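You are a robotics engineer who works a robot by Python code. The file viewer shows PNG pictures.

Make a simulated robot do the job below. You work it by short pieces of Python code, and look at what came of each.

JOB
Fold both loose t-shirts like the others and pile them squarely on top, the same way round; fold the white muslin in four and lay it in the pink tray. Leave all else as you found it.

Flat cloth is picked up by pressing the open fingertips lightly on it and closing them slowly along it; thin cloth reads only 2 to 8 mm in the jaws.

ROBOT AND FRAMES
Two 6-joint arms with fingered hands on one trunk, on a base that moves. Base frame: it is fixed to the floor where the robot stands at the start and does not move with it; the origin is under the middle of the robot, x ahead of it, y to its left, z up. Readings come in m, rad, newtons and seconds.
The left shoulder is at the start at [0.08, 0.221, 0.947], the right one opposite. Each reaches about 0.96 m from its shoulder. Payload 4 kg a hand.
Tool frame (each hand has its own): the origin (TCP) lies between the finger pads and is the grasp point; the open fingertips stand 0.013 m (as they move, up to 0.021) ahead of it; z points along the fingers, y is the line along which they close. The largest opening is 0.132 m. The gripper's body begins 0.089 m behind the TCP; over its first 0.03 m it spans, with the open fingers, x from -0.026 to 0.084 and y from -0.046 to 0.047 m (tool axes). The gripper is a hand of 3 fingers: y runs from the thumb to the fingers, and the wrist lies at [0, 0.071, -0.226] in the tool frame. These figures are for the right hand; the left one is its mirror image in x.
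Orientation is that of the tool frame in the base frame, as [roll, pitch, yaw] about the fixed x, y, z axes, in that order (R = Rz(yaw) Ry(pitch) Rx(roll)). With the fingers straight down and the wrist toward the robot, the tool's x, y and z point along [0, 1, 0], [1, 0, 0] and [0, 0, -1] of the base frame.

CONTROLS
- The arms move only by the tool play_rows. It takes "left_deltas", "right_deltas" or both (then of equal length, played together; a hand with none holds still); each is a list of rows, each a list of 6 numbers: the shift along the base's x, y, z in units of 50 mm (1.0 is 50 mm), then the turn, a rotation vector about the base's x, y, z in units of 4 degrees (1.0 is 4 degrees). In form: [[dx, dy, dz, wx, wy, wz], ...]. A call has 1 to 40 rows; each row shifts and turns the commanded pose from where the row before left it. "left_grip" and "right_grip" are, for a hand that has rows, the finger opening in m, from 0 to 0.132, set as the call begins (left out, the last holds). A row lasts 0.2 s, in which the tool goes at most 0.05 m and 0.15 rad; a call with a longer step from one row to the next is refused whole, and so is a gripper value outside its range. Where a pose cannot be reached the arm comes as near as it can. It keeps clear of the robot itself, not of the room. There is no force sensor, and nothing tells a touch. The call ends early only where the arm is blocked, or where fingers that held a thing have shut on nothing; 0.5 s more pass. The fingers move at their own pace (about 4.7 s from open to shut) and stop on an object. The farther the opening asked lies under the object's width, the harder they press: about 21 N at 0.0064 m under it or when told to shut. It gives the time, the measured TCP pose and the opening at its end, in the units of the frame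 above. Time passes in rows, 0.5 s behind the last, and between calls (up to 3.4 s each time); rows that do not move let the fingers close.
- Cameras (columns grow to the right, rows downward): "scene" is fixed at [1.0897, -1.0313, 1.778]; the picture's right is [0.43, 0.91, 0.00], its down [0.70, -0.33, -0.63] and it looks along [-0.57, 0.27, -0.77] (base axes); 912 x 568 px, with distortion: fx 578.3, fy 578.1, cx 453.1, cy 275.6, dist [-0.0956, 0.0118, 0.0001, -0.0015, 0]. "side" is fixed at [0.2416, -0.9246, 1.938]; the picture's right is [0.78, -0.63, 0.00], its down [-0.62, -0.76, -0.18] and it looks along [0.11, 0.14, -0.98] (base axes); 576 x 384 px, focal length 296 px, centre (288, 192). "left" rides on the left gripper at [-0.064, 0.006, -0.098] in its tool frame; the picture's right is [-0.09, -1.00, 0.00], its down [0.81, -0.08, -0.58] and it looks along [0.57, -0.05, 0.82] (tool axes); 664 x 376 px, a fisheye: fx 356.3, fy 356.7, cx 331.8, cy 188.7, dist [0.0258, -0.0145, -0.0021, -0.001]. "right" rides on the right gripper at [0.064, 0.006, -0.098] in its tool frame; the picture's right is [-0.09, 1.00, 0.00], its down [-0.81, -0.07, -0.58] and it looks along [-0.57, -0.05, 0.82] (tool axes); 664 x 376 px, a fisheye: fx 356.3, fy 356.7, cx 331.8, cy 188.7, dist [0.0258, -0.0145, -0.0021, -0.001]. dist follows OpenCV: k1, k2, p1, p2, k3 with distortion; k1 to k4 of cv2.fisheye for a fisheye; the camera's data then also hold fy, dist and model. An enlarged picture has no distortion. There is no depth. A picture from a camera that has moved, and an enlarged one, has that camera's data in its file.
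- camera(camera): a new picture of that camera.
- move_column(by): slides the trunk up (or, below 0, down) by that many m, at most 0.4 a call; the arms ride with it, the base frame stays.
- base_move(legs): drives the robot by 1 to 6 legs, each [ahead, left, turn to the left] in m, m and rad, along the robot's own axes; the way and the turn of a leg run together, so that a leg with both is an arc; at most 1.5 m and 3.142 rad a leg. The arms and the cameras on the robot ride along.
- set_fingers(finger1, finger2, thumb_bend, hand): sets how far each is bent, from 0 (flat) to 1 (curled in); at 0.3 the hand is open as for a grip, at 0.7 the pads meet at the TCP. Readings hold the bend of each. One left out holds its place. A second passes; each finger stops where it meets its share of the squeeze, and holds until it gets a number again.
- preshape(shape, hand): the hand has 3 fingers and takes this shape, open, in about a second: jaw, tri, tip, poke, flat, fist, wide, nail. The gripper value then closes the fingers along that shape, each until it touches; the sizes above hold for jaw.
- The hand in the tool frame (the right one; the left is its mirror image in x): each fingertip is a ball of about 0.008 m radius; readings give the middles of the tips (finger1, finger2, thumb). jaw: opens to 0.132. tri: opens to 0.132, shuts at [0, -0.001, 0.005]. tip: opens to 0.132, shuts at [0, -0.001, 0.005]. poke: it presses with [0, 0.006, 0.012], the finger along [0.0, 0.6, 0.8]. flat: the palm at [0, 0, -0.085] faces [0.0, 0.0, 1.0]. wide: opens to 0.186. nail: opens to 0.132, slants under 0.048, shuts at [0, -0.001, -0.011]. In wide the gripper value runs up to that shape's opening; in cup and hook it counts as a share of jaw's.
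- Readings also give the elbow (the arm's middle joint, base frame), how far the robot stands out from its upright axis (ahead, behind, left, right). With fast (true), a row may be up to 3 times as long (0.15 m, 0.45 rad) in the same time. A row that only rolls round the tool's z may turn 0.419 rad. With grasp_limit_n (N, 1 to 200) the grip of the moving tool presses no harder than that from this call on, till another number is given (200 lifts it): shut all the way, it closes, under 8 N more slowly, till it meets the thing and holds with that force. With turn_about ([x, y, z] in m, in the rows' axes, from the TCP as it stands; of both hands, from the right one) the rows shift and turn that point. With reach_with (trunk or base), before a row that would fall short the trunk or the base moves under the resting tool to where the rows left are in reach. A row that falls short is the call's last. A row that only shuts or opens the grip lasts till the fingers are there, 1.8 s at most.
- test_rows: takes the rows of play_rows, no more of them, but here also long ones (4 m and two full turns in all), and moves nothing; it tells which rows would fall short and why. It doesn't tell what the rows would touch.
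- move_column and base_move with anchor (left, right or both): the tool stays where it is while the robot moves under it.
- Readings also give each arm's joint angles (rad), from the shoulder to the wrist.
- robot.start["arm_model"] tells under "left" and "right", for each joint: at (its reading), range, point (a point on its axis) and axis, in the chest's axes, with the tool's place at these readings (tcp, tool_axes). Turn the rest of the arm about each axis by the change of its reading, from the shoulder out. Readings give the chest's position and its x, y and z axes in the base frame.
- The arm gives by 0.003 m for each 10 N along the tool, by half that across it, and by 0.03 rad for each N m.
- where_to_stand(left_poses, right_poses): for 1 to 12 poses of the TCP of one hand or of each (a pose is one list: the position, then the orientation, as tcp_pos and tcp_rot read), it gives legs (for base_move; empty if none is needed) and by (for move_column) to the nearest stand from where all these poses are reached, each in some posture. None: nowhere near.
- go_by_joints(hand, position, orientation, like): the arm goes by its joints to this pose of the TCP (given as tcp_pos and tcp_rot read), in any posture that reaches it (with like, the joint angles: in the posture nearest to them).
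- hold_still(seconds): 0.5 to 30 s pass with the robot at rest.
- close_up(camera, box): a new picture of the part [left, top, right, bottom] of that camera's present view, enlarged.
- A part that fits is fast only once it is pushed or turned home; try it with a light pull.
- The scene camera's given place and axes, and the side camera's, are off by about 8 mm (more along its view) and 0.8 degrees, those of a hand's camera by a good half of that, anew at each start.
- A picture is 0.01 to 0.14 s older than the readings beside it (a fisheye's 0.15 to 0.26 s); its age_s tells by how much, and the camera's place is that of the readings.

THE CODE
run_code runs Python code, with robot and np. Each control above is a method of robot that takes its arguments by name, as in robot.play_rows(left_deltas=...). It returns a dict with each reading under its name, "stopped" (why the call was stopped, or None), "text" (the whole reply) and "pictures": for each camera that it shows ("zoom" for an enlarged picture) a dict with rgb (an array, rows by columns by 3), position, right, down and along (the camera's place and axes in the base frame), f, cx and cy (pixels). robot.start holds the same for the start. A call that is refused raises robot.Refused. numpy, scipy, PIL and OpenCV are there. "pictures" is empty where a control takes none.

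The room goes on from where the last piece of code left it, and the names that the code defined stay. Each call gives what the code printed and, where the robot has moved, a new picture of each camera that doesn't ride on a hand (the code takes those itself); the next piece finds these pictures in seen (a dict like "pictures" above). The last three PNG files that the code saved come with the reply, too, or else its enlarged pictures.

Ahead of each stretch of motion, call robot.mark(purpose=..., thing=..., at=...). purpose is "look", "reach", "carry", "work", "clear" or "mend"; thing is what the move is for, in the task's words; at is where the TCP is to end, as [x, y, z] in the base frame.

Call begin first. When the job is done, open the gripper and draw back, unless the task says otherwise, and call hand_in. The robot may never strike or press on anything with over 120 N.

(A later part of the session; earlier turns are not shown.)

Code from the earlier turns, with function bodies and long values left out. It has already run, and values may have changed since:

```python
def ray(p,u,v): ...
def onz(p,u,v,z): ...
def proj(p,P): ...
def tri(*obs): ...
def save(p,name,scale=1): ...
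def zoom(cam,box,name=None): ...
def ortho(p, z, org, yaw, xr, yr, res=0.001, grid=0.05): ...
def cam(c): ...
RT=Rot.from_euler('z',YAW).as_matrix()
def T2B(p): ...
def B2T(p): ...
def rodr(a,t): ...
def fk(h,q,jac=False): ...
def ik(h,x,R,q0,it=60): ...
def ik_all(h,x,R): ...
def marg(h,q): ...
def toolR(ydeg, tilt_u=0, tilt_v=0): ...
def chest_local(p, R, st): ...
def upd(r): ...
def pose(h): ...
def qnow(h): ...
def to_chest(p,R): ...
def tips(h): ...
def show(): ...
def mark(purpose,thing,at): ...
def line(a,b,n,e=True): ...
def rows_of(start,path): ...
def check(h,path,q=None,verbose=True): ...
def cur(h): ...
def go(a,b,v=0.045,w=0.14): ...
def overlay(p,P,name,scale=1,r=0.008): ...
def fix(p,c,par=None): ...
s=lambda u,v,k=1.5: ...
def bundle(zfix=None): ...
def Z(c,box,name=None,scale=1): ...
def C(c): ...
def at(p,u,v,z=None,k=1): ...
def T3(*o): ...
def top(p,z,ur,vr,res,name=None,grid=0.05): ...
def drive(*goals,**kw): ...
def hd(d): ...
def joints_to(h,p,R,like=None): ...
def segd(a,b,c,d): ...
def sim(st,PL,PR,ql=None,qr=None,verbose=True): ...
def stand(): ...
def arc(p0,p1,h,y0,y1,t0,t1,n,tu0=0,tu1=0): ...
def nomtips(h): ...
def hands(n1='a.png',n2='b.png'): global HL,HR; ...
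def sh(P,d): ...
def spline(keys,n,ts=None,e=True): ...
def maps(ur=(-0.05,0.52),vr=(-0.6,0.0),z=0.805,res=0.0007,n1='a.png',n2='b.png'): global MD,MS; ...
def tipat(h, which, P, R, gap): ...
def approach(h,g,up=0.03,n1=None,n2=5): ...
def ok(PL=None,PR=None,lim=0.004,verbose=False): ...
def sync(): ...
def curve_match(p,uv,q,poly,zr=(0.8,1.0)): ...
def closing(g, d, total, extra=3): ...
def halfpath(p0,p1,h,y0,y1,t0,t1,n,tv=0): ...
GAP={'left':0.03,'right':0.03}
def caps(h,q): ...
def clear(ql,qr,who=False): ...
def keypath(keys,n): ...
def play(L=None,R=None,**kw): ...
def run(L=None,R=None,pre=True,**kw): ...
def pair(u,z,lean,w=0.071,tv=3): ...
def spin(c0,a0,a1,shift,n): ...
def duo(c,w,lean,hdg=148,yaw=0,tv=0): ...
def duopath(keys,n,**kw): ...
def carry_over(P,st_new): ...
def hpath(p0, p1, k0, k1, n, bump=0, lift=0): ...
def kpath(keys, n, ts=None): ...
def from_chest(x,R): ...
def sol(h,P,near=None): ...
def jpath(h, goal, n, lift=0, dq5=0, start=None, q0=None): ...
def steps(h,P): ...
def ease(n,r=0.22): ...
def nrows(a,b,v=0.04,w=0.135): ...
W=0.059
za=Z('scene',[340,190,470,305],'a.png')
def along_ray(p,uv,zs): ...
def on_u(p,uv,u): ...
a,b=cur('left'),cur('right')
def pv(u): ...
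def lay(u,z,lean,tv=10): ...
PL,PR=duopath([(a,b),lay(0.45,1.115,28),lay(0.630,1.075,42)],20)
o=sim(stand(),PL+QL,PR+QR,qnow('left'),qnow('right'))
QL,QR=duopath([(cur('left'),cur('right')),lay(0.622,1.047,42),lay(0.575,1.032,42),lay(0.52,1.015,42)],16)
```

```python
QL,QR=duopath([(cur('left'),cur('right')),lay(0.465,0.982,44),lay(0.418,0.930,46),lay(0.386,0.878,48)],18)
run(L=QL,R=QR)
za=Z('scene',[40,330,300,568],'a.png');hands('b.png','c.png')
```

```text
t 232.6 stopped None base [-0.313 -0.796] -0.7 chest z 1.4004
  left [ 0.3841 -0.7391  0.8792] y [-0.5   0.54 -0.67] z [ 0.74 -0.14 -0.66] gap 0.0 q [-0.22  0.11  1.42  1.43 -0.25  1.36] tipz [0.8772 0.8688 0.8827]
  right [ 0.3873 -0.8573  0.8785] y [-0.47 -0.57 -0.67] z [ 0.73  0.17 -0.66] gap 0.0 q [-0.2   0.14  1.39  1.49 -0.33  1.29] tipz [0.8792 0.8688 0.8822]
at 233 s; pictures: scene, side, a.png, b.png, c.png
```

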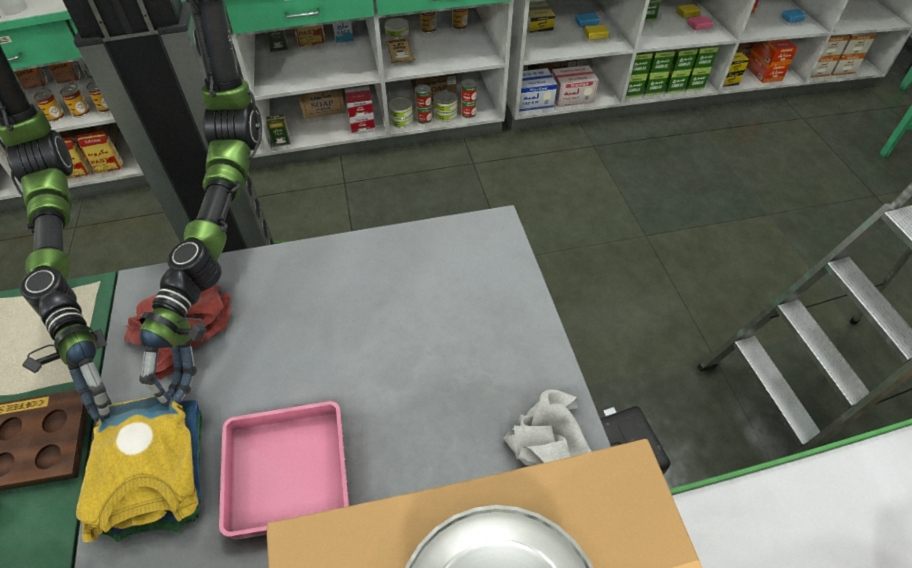

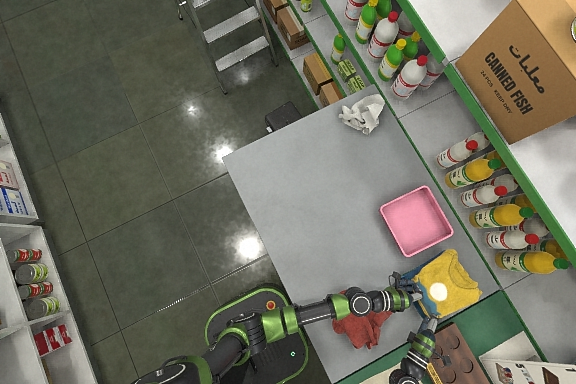

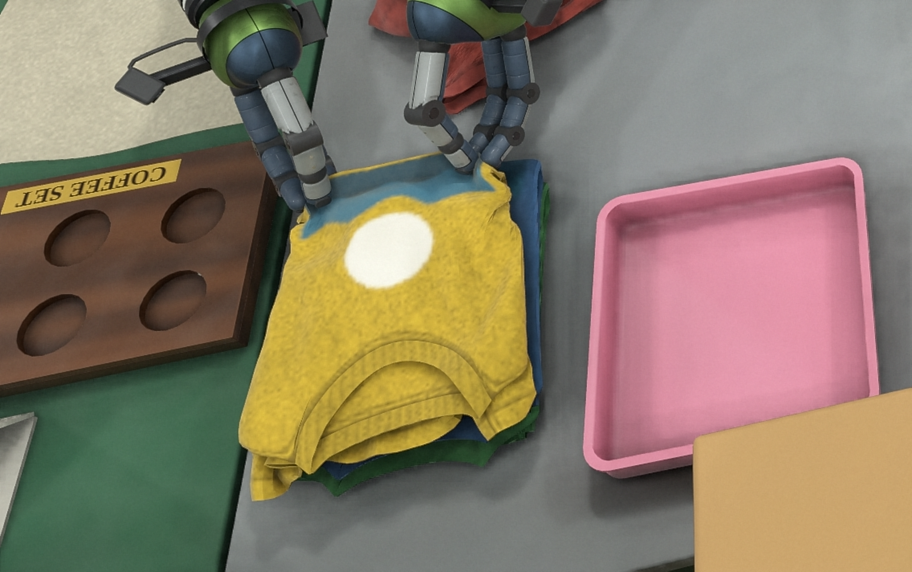

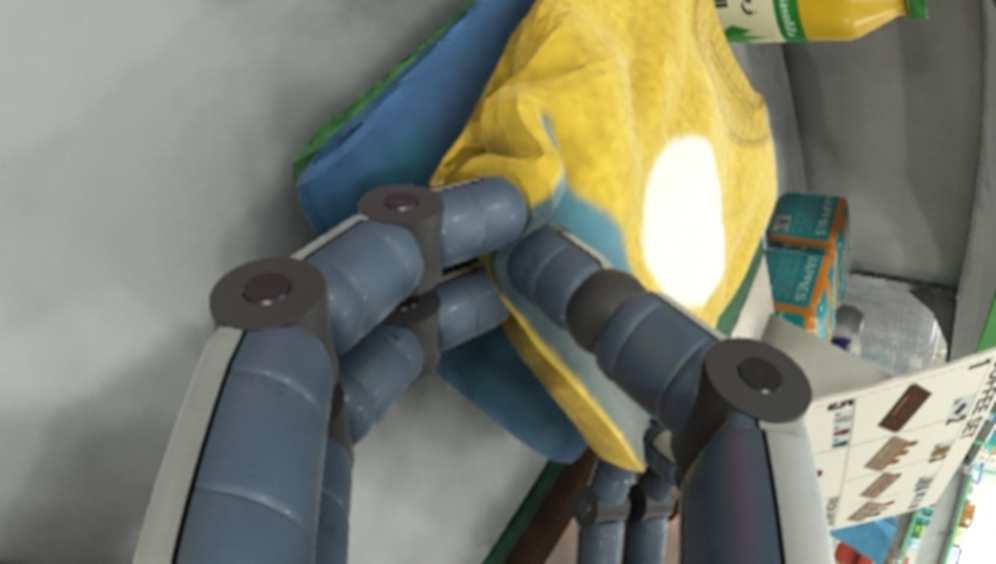

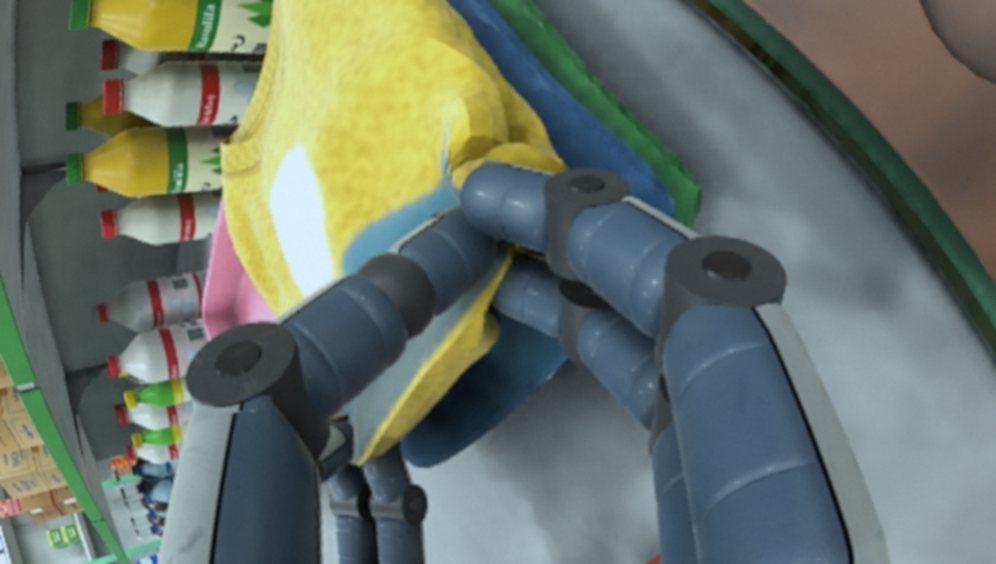

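```python
za=Z('scene',[60,385,230,555],'a.png');zd=Z('side',[395,238,500,330],'b.png',1.6)
top(zd,0.85,(0.33,0.65),(-0.95,-0.65),0.0005,'c.png');
```

```text
at 233 s; pictures: a.png, b.png, c.png
```

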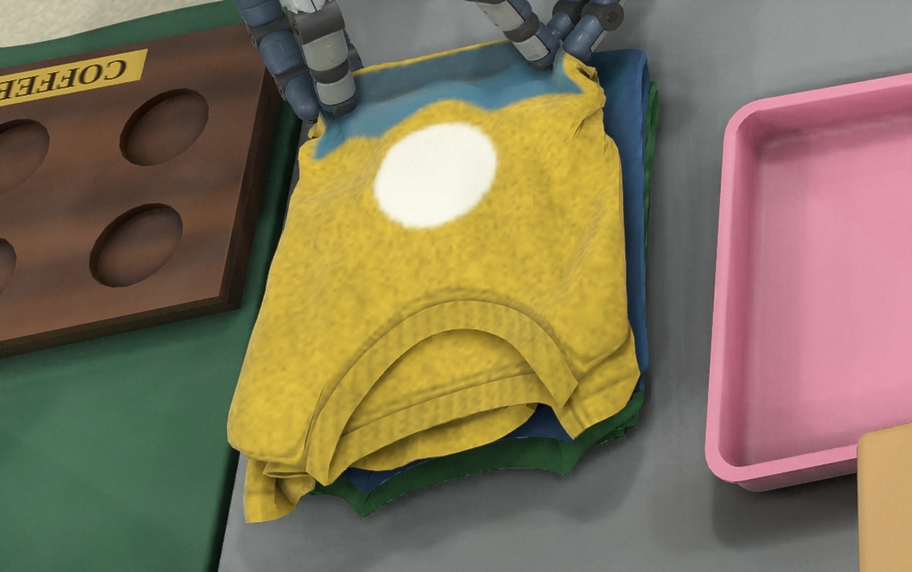

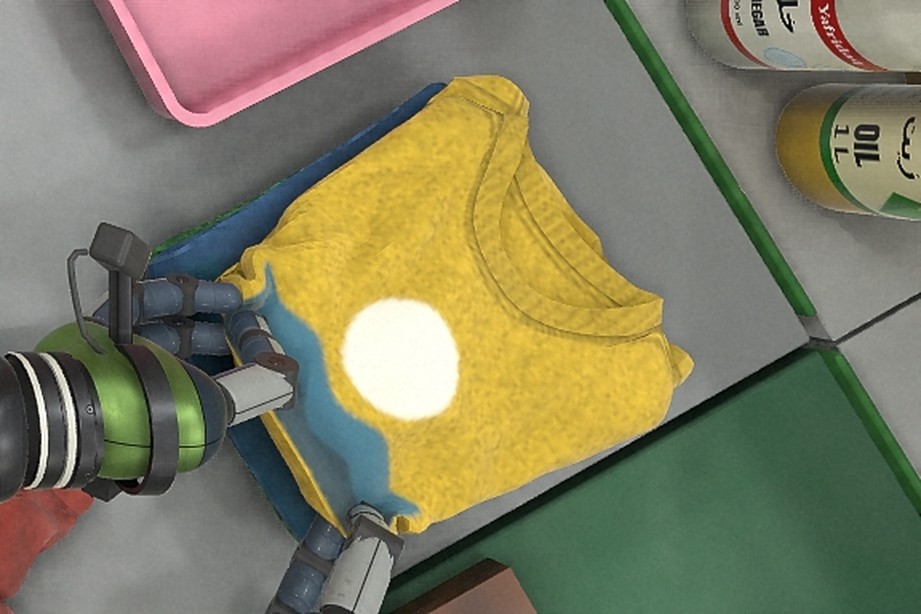

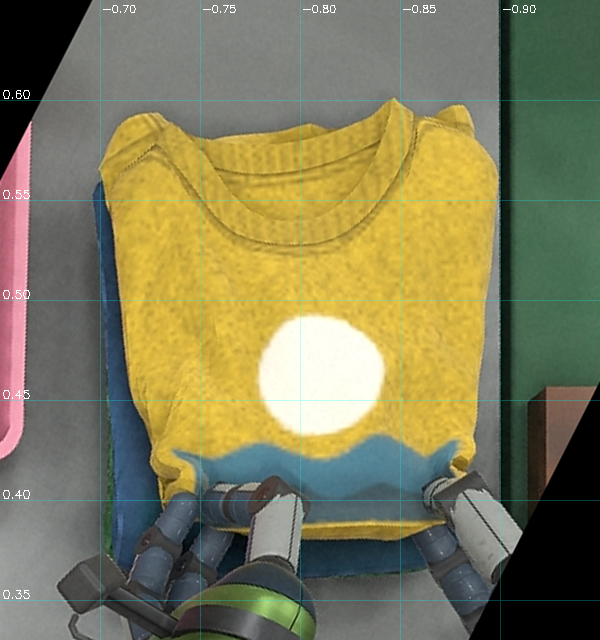

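```python
for n,a_,b_ in[('dot',(436,176),(400,359)),('neckR',(327,485),(661,298)),('shR',(228,438),(668,420)),('neckL',(577,386),(527,113)),('shL',(640,375),(457,76)),('hemR',(245,521),(692,362)),('neckmid',(452,329),(521,268)),('blue',(646,50),(148,268))]:
    print(n,T3((za,*a_),(zd,*s(*b_,1.6))))
```

```text
dot (array([ 0.4514, -0.8003,  0.8782]), 0.0005)
neckR (array([ 0.5955, -0.8417,  0.8602]), 0.0001)
shR (array([ 0.563 , -0.8922,  0.8637]), 0.0008)
neckL (array([ 0.5783, -0.7238,  0.8724]), 0.0028)
shL (array([ 0.5692, -0.7004,  0.845 ]), 0.0)
hemR (array([ 0.5993, -0.8835,  0.8466]), 0.0016)
neckmid (array([ 0.5338, -0.7898,  0.8693]), 0.0029)
blue (array([ 0.3723, -0.7139,  0.8308]), 0.0008)
at 233 s; pictures: none, as the robot has not moved
```

```python
e=duo((0.374,-0.7895,0.857),W+0.002,48,142,2,10)
run(L=line(cur('left'),e[0],6),R=line(cur('right'),e[1],6),quiet=True)
mark('clear','yellow t-shirt',(0.32,-0.79,0.93))
GAP.update(left=0.03,right=0.03)
e1=duo((0.369,-0.7895,0.859),W+0.004,48,142,2,10);e2=duo((0.340,-0.7895,0.885),W+0.015,44,142,2,10);e3=duo((0.30,-0.7895,0.96),W+0.05,32,135,2,10)
PL,PR=duopath([e1,e2,e3],12)
run(L=line(e[0],e1[0],4,False)+PL,R=line(e[1],e1[1],4,False)+PR,lg=0.026,rg=0.026)
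za=Z('scene',[60,385,230,555],'a.png');zd=Z('side',[395,238,500,330],'b.png',1.6);HL=C('left');save(HL,'c.png',1.5)
```

```text
t 239.0 stopped None base [-0.313 -0.796] -0.7 chest z 1.4004
  left [ 0.2961 -0.6825  0.9601] y [-0.59  0.64 -0.49] z [ 0.53 -0.14 -0.83] gap 0.0273 q [-0.07 -0.02  1.96  0.65 -0.86  2.23] tipz [0.9493 0.9424 0.9678]
  right [ 0.3043 -0.9004  0.9592] y [-0.54 -0.68 -0.49] z [ 0.52  0.19 -0.83] gap 0.0262 q [-0.08  0.03  1.91  0.74 -0.9   2.14] tipz [0.9479 0.9419 0.9679]
at 239 s; pictures: scene, side, a.png, b.png, c.png
```

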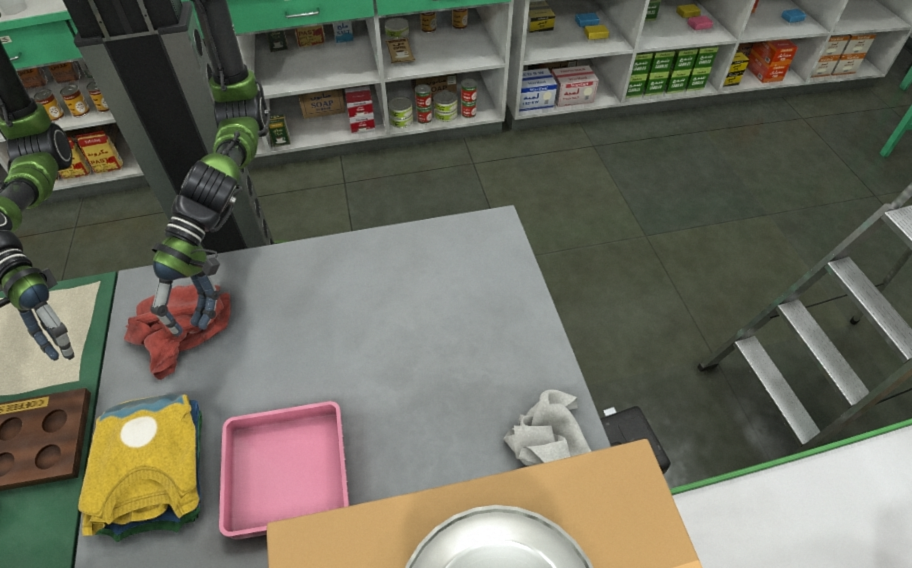

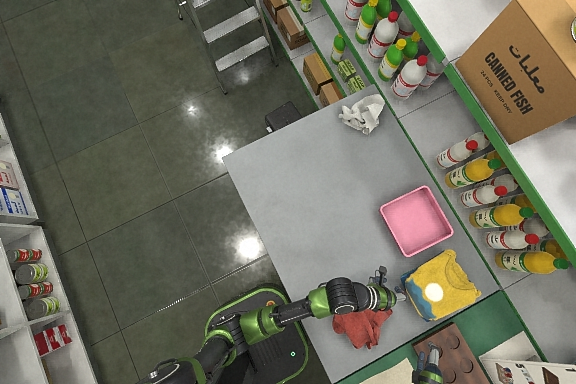

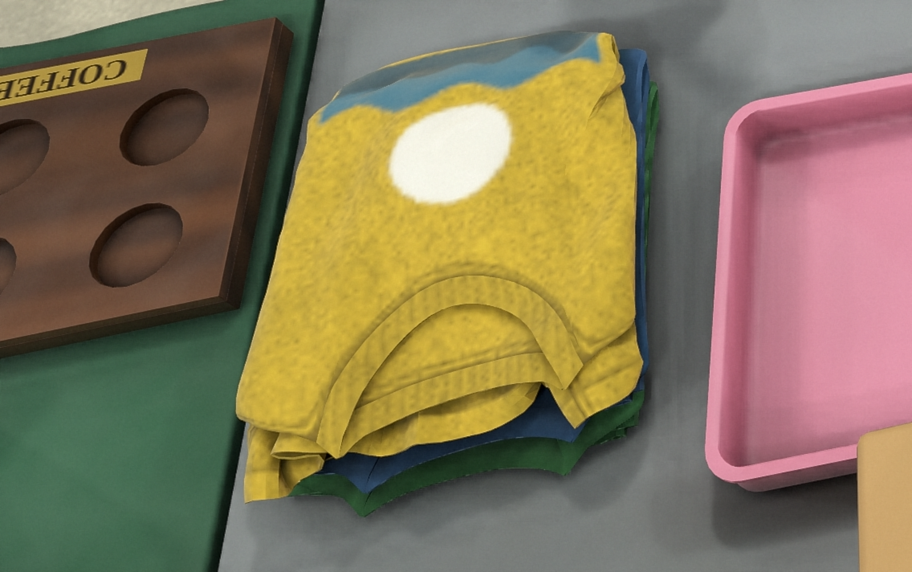

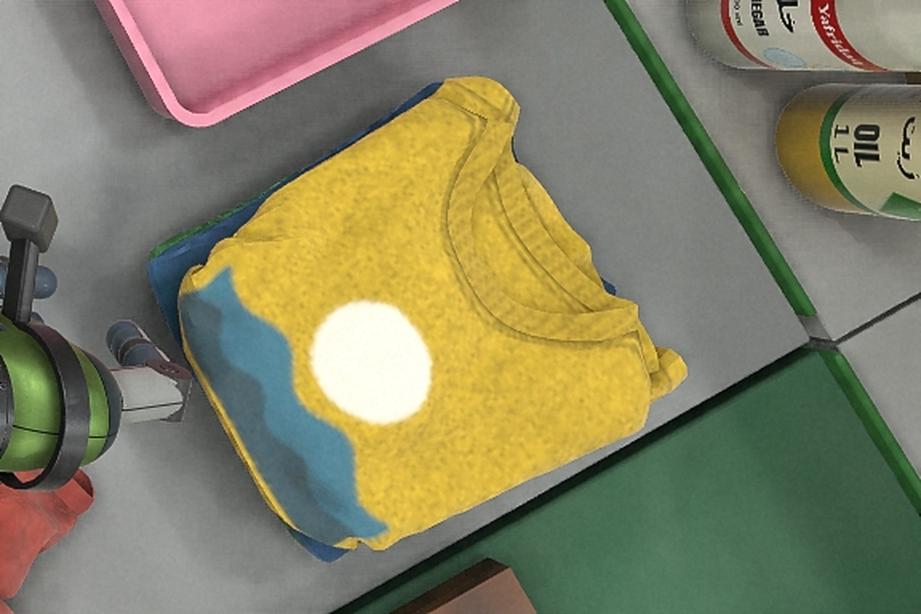

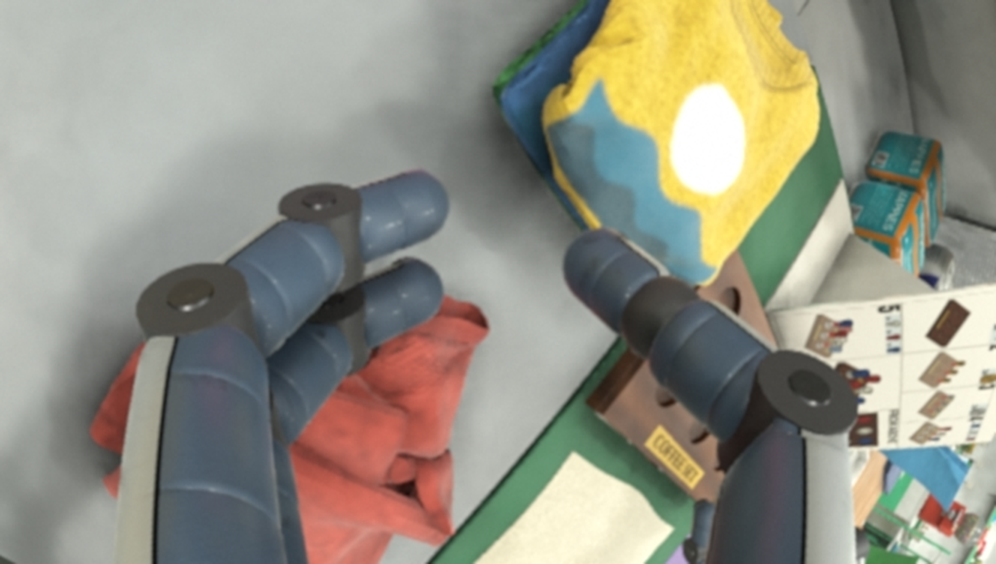

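```python
ra=Z('scene',[115,275,245,385],'a.png');HR=C('right');save(HR,'b.png',1.5);rl=Z('left',[40,170,350,376],'c.png',1.3)
```

```text
at 239 s; pictures: a.png, b.png, c.png
```

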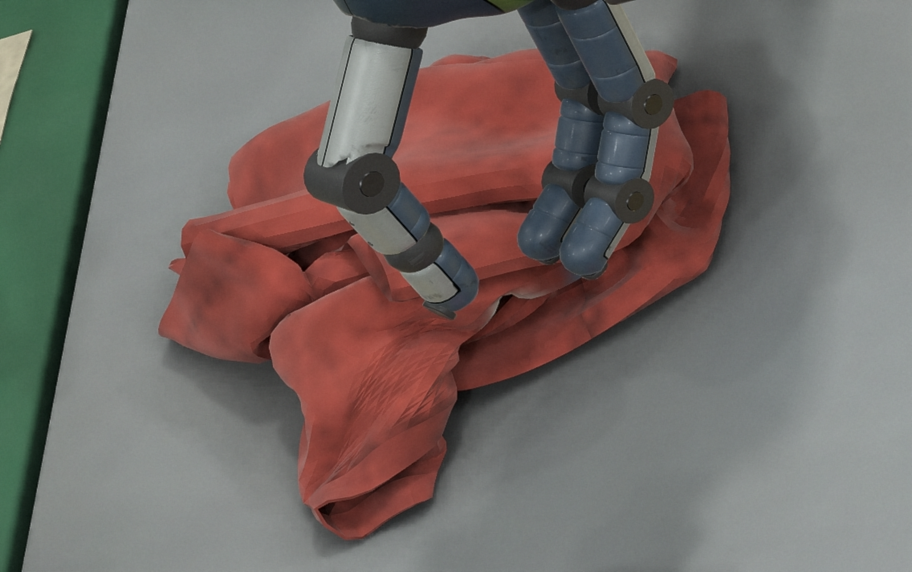

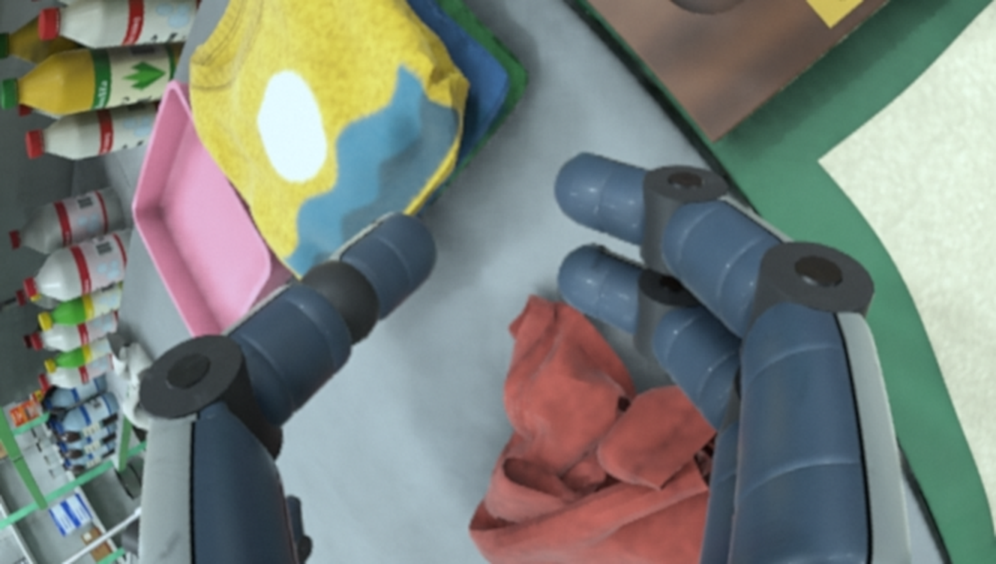

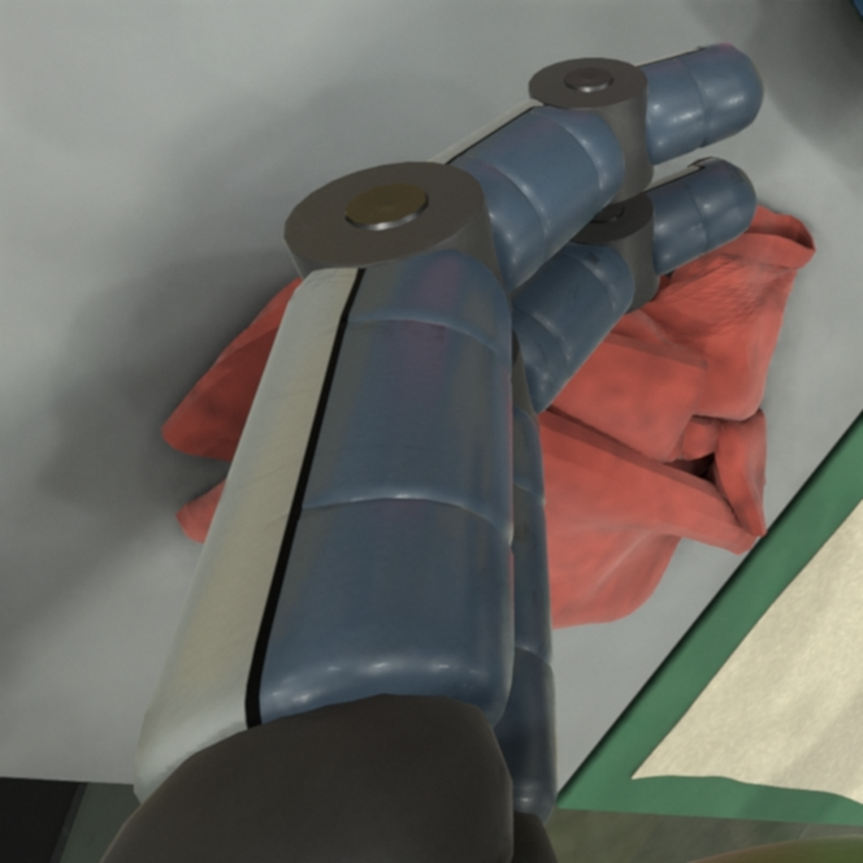

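```python
rb=Z('scene',[170,275,250,335],'a.png');rd=Z('side',[312,282,408,354],'b.png',1.6);rl=Z('left',[40,215,160,345],'c.png',1.2)
print(at(ra,722,95,0.805),at(ra,712,268,0.805),at(ra,460,390,0.805),at(ra,672,57,0.81))
```

```text
[ 0.1125 -0.6671  0.805 ] [ 0.201  -0.6692  0.805 ] [ 0.2378 -0.764   0.805 ] [ 0.0914 -0.6866  0.81  ]
at 239 s; pictures: a.png, b.png, c.png
```

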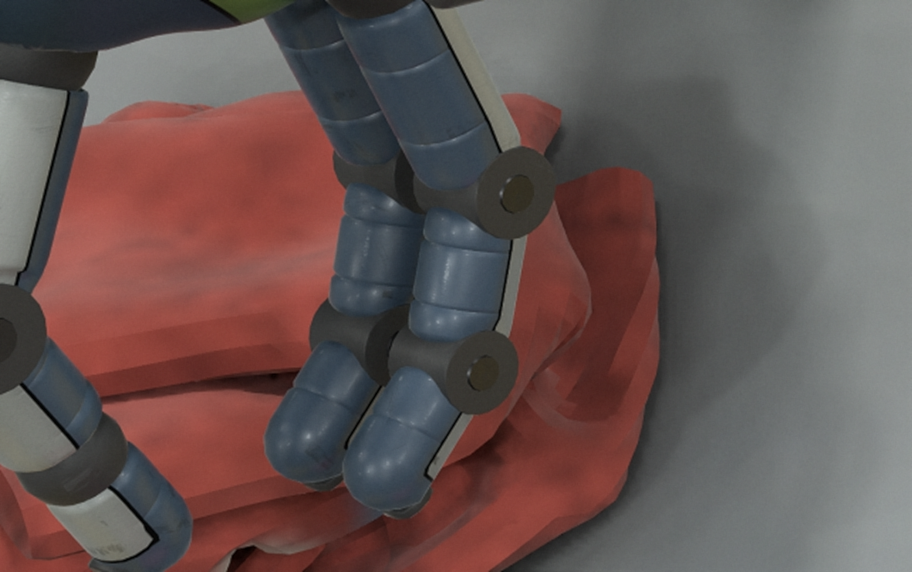

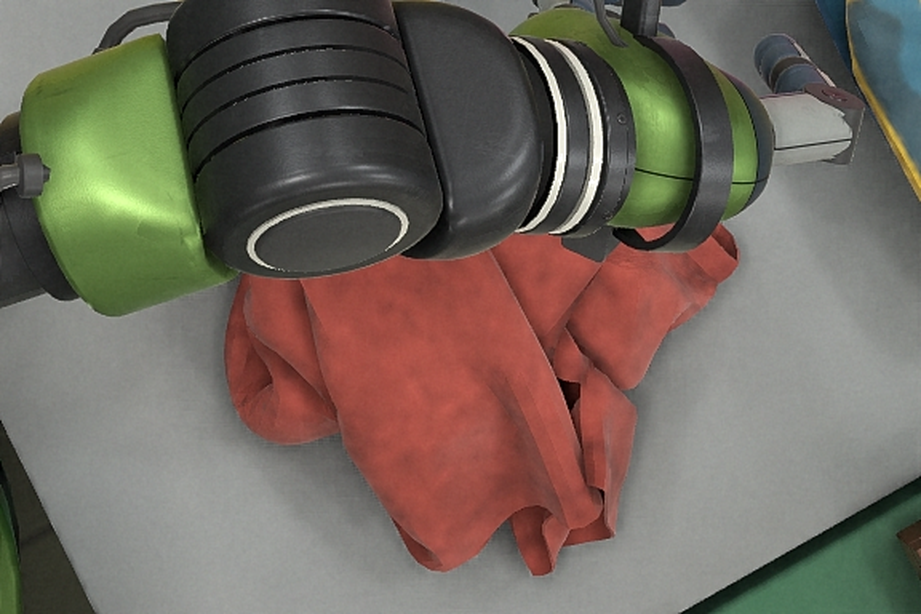

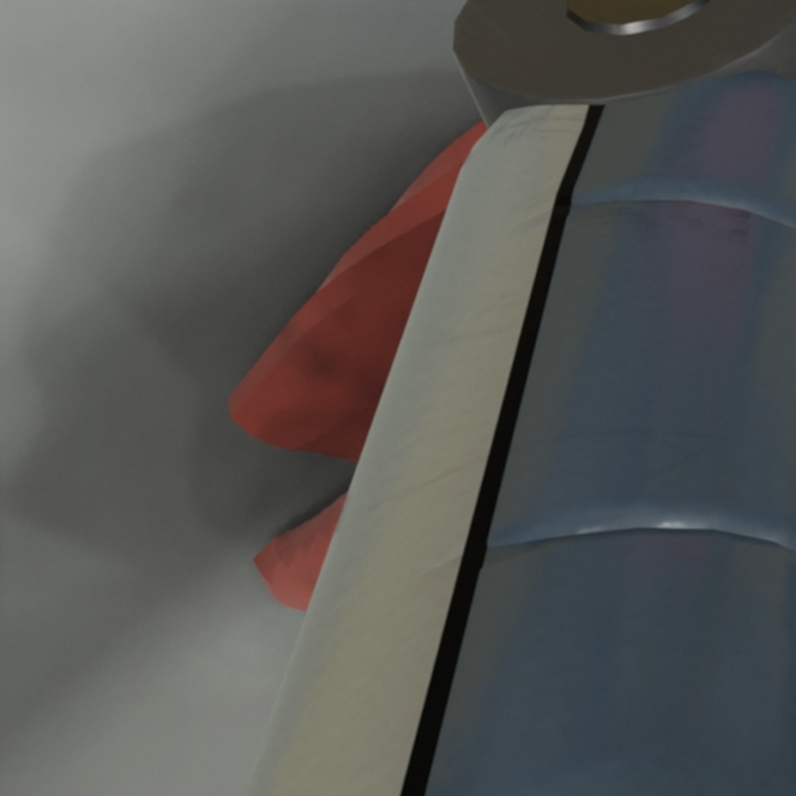

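```python
r1=Z('right',[310,185,450,325],'a.png',1.2);r2=Z('scene',[135,335,200,385],'b.png');r3=Z('left',[255,190,345,376],'c.png',1.2)
```

```text
at 239 s; pictures: a.png, b.png, c.png
```

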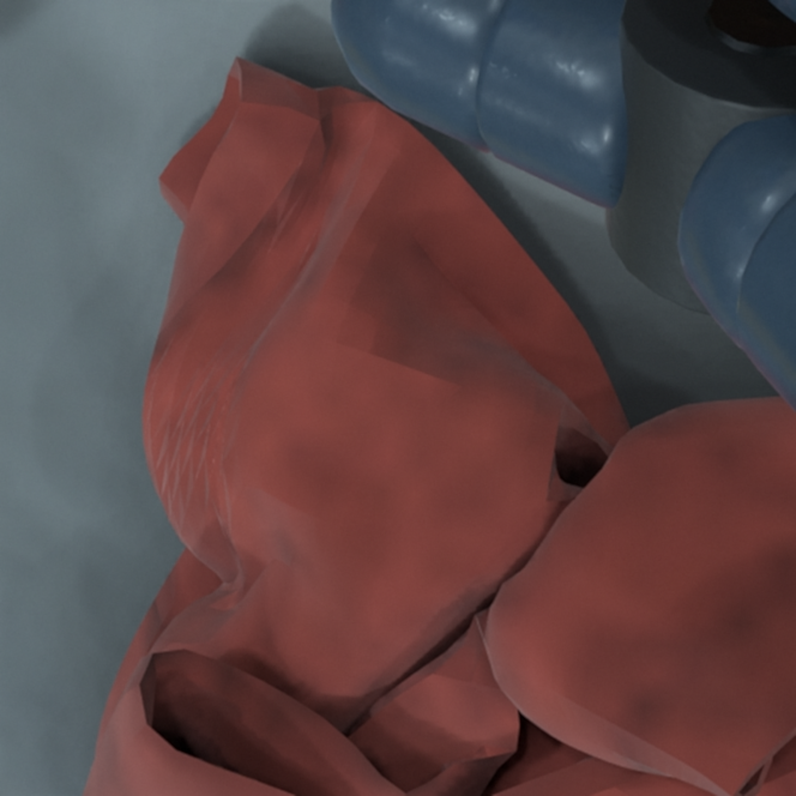

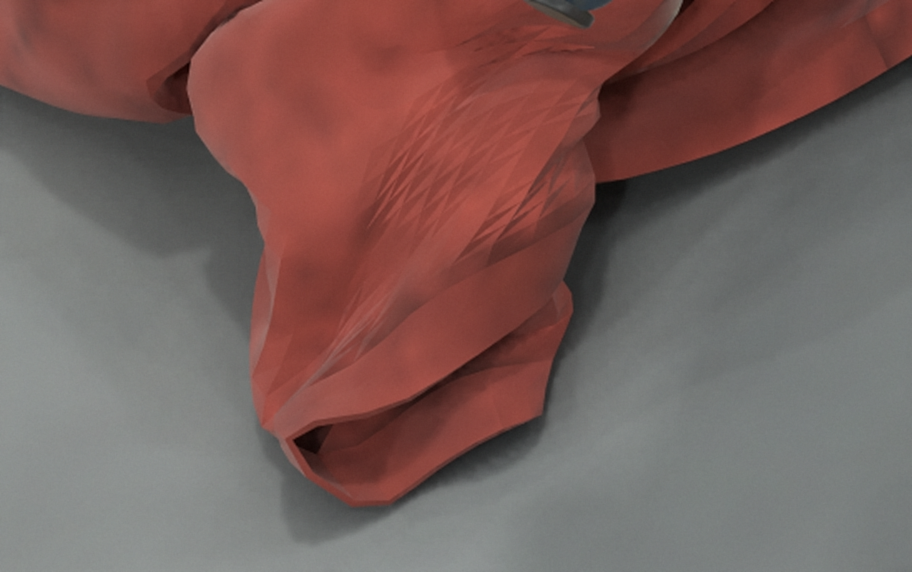

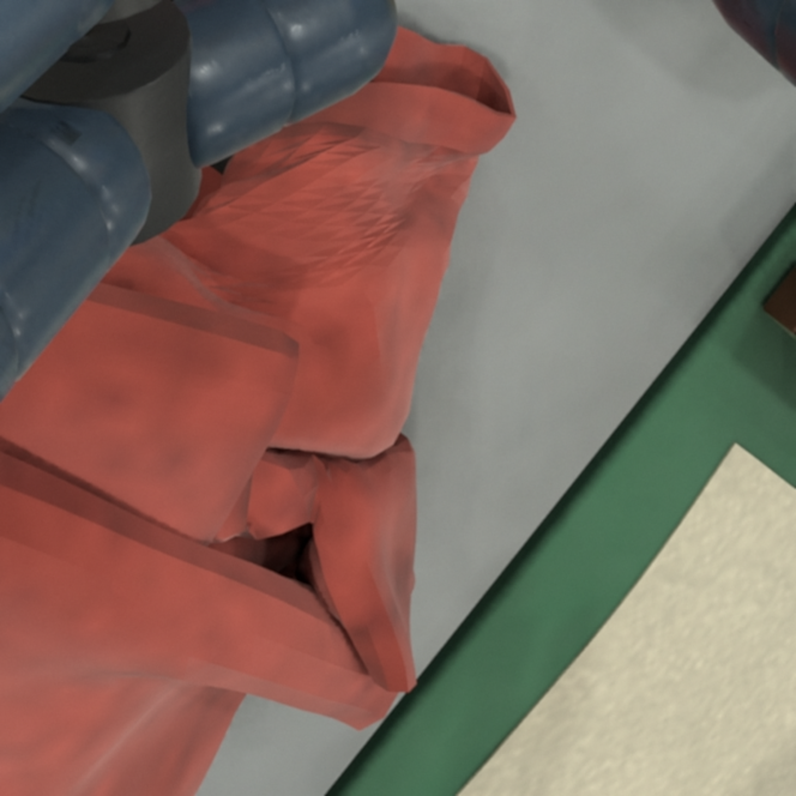

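```python
k=1.2
print('neck',T3((r1,*s(238,60,k)),(r2,285,440),(r3,*s(515,117,k))))
print('base',T3((r1,*s(320,92,k)),(r2,268,430),(r3,*s(478,157,k))))
pr3=[s(*x,k) for x in[(478,157),(455,230),(440,290),(415,370),(405,430),(370,458)]]
pr2=[(268,430),(250,370),(257,220),(245,190),(200,140),(188,90),(200,40)]
for uv in[(385,100),(440,155),(500,230),(560,300),(600,360),(628,430)]:print('sil',curve_match(r1,s(*uv,k),r3,pr3,(0.79,0.87)),curve_match(r1,s(*uv,k),r2,pr2,(0.79,0.87)))
for uv in[(410,220),(480,310),(560,400)]:print('ridge',curve_match(r1,s(*uv,k),r3,pr3,(0.79,0.87)),curve_match(r1,s(*uv,k),r2,pr2,(0.79,0.87)))
print('tube',T3((r1,*s(150,720,k)),(r3,*s(298,350,k))),T3((r1,*s(153,655,k)),(r3,*s(298,350,k))))
top(rd,0.825,(0.03,0.33),(-0.92,-0.62),0.0004,'a.png',0.02);top(ra,0.825,(0.03,0.33),(-0.92,-0.62),0.0004,'b.png',0.02);top(r1,0.825,(0.17,0.33),(-0.88,-0.72),0.0002,'c.png',0.02);
```

```text
neck (array([ 0.2929, -0.8051,  0.8192]), 0.0041)
base (array([ 0.2825, -0.8105,  0.8117]), 0.0043)
sil (array([ 0.2787, -0.8131,  0.804 ]), np.float64(0.3)) (array([ 0.2789, -0.8158,  0.8084]), np.float64(0.3))
sil (array([ 0.2673, -0.817 ,  0.8072]), np.float64(0.4)) (array([ 0.2676, -0.8189,  0.8105]), np.float64(0.6))
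sil (array([ 0.2538, -0.8207,  0.8127]), np.float64(0.1)) (array([ 0.2536, -0.8197,  0.8111]), np.float64(0.0))
sil (array([ 0.2415, -0.8242,  0.8171]), np.float64(0.2)) (array([ 0.2403, -0.8206,  0.8111]), np.float64(0.2))
sil (array([ 0.2324, -0.8261,  0.8215]), np.float64(0.3)) (array([ 0.2311, -0.8229,  0.8161]), np.float64(0.2))
sil (array([ 0.224 , -0.8271,  0.8285]), np.float64(0.1)) (array([ 0.2236, -0.8263,  0.8271]), np.float64(0.2))
ridge (array([ 0.2627, -0.8119,  0.8169]), np.float64(0.1)) (array([ 0.2632, -0.8147,  0.8213]), np.float64(0.6))
ridge (array([ 0.2472, -0.8162,  0.8231]), np.float64(0.3)) (array([ 0.247 , -0.8154,  0.8219]), np.float64(0.4))
ridge (array([ 0.2319, -0.8213,  0.8285]), np.float64(0.4)) (array([ 0.2324, -0.8224,  0.8303]), np.float64(0.0))
tube (array([ 0.2324, -0.7603,  0.8684]), 0.0028) (array([ 0.2351, -0.7629,  0.8639]), 0.001)
at 239 s; pictures: a.png, b.png, c.png
```

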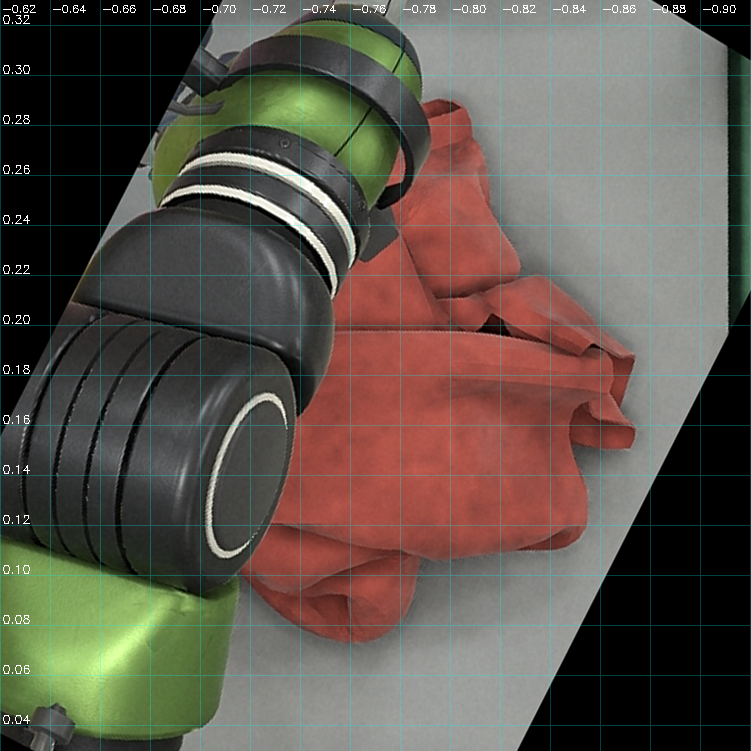

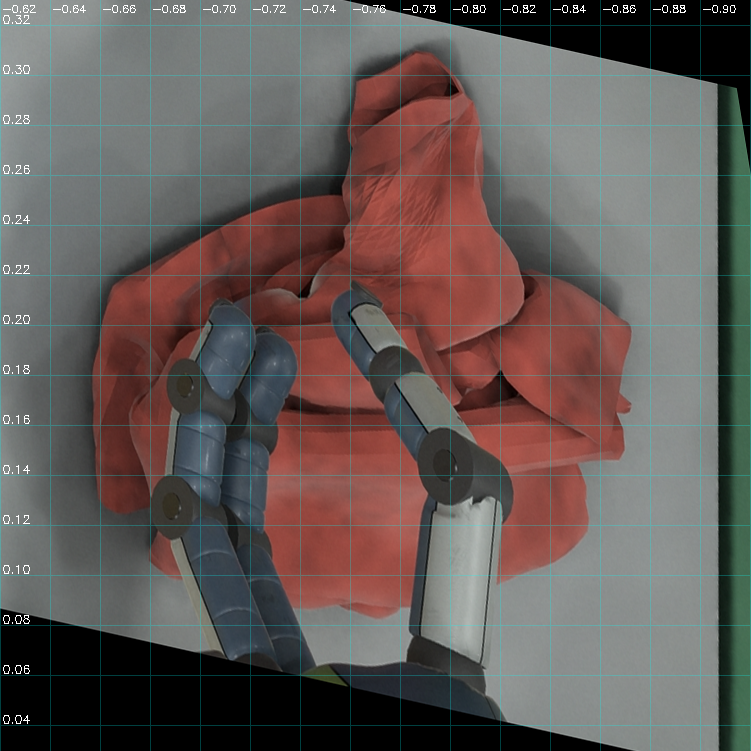

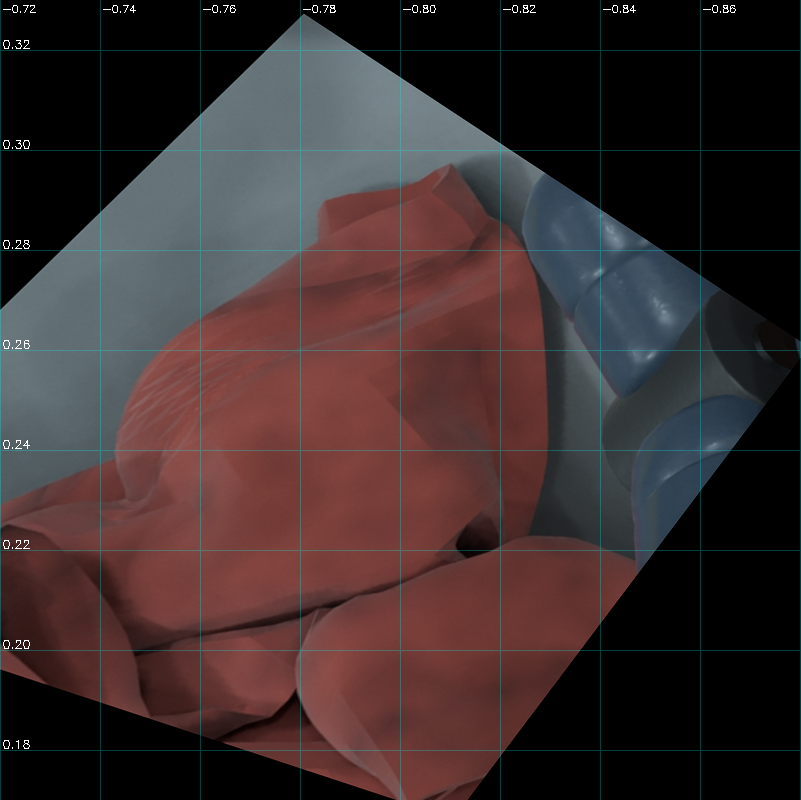

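```python
gl=(np.array([0.240,-0.815,0.8225]),toolR(105))
mark('reach','red t-shirt, a shoulder',gl[0])
PR=line(cur('right'),((0.24,-1.06,1.0),toolR(-110,25,5)),12)
PL=[cur('left')]*2+line(cur('left'),sh(gl,(0,0,0.07)),11)
GAP.update(left=0.034)
run(L=PL,R=PR,lg=0.034,quiet=True)
HL=C('left');save(HL,'a.png',1.5);overlay(HL,T2B(gl[0]+np.array([[-.012,.025,.005],[.012,.025,.005],[0,-.026,.004]])@gl[1].T),'a.png',1.5)
```

```text
[[426.5, 103.6], [424.6, 168.9], [573.4, 150.0]]
at 242 s; pictures: scene, side, a.png
```

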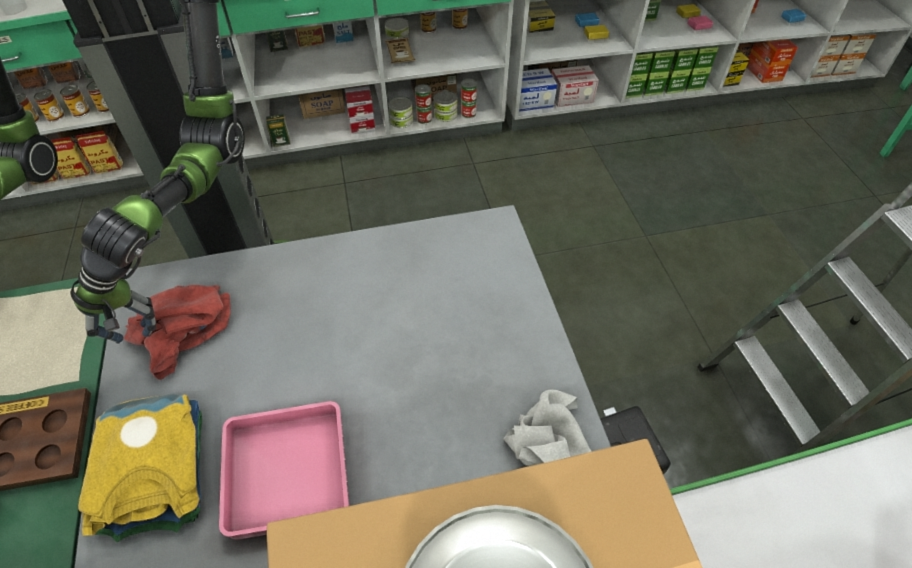

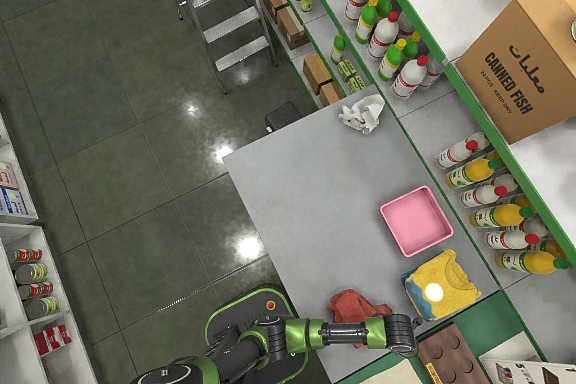

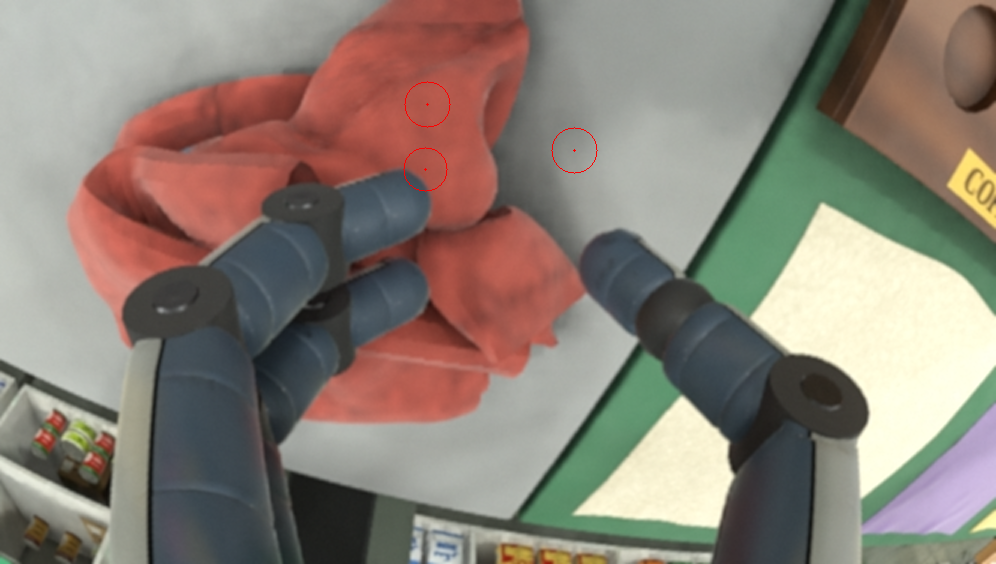

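```python
gl=(np.array([0.238,-0.808,0.8225]),toolR(105))
run(L=line(cur('left'),sh(gl,(0,0,0.021)),6))
HL=C('left');save(HL,'a.png',1.5)
assert abs(pose('left')[0][2]-0.8435)<0.003
run(L=line(cur('left'),gl,4))
HL=C('left');save(HL,'b.png',1.5)
```

```text
t 244.1 stopped None base [-0.313 -0.796] -0.7 chest z 1.4004
  left [ 0.2378 -0.8094  0.8437] y [-0.26  0.97  0.  ] z [-0.  0. -1.] gap 0.0347 q [-0.34  0.26  1.49  0.57 -1.34  2.17] tipz [0.839  0.8392 0.8399]
  right [ 0.2401 -1.0625  0.9993] y [-0.29 -0.93 -0.23] z [ 0.42  0.09 -0.9 ] gap 0.0262 q [ 0.34  0.1   2.06  0.93 -1.66  1.77] tipz [0.9944 0.986  1.0017]
t 245.5 stopped None base [-0.313 -0.796] -0.7 chest z 1.4005
  left [ 0.2375 -0.8097  0.8238] y [-0.26  0.97  0.  ] z [-0.  0. -1.] gap 0.0339 q [-0.34  0.26  1.43  0.58 -1.29  2.13] tipz [0.8188 0.8193 0.82  ]
  right [ 0.24   -1.0624  0.9994] y [-0.29 -0.93 -0.23] z [ 0.42  0.09 -0.9 ] gap 0.0262 q [ 0.34  0.1   2.06  0.93 -1.66  1.77] tipz [0.9945 0.9861 1.0018]
at 245 s; pictures: scene, side, a.png, b.png
```

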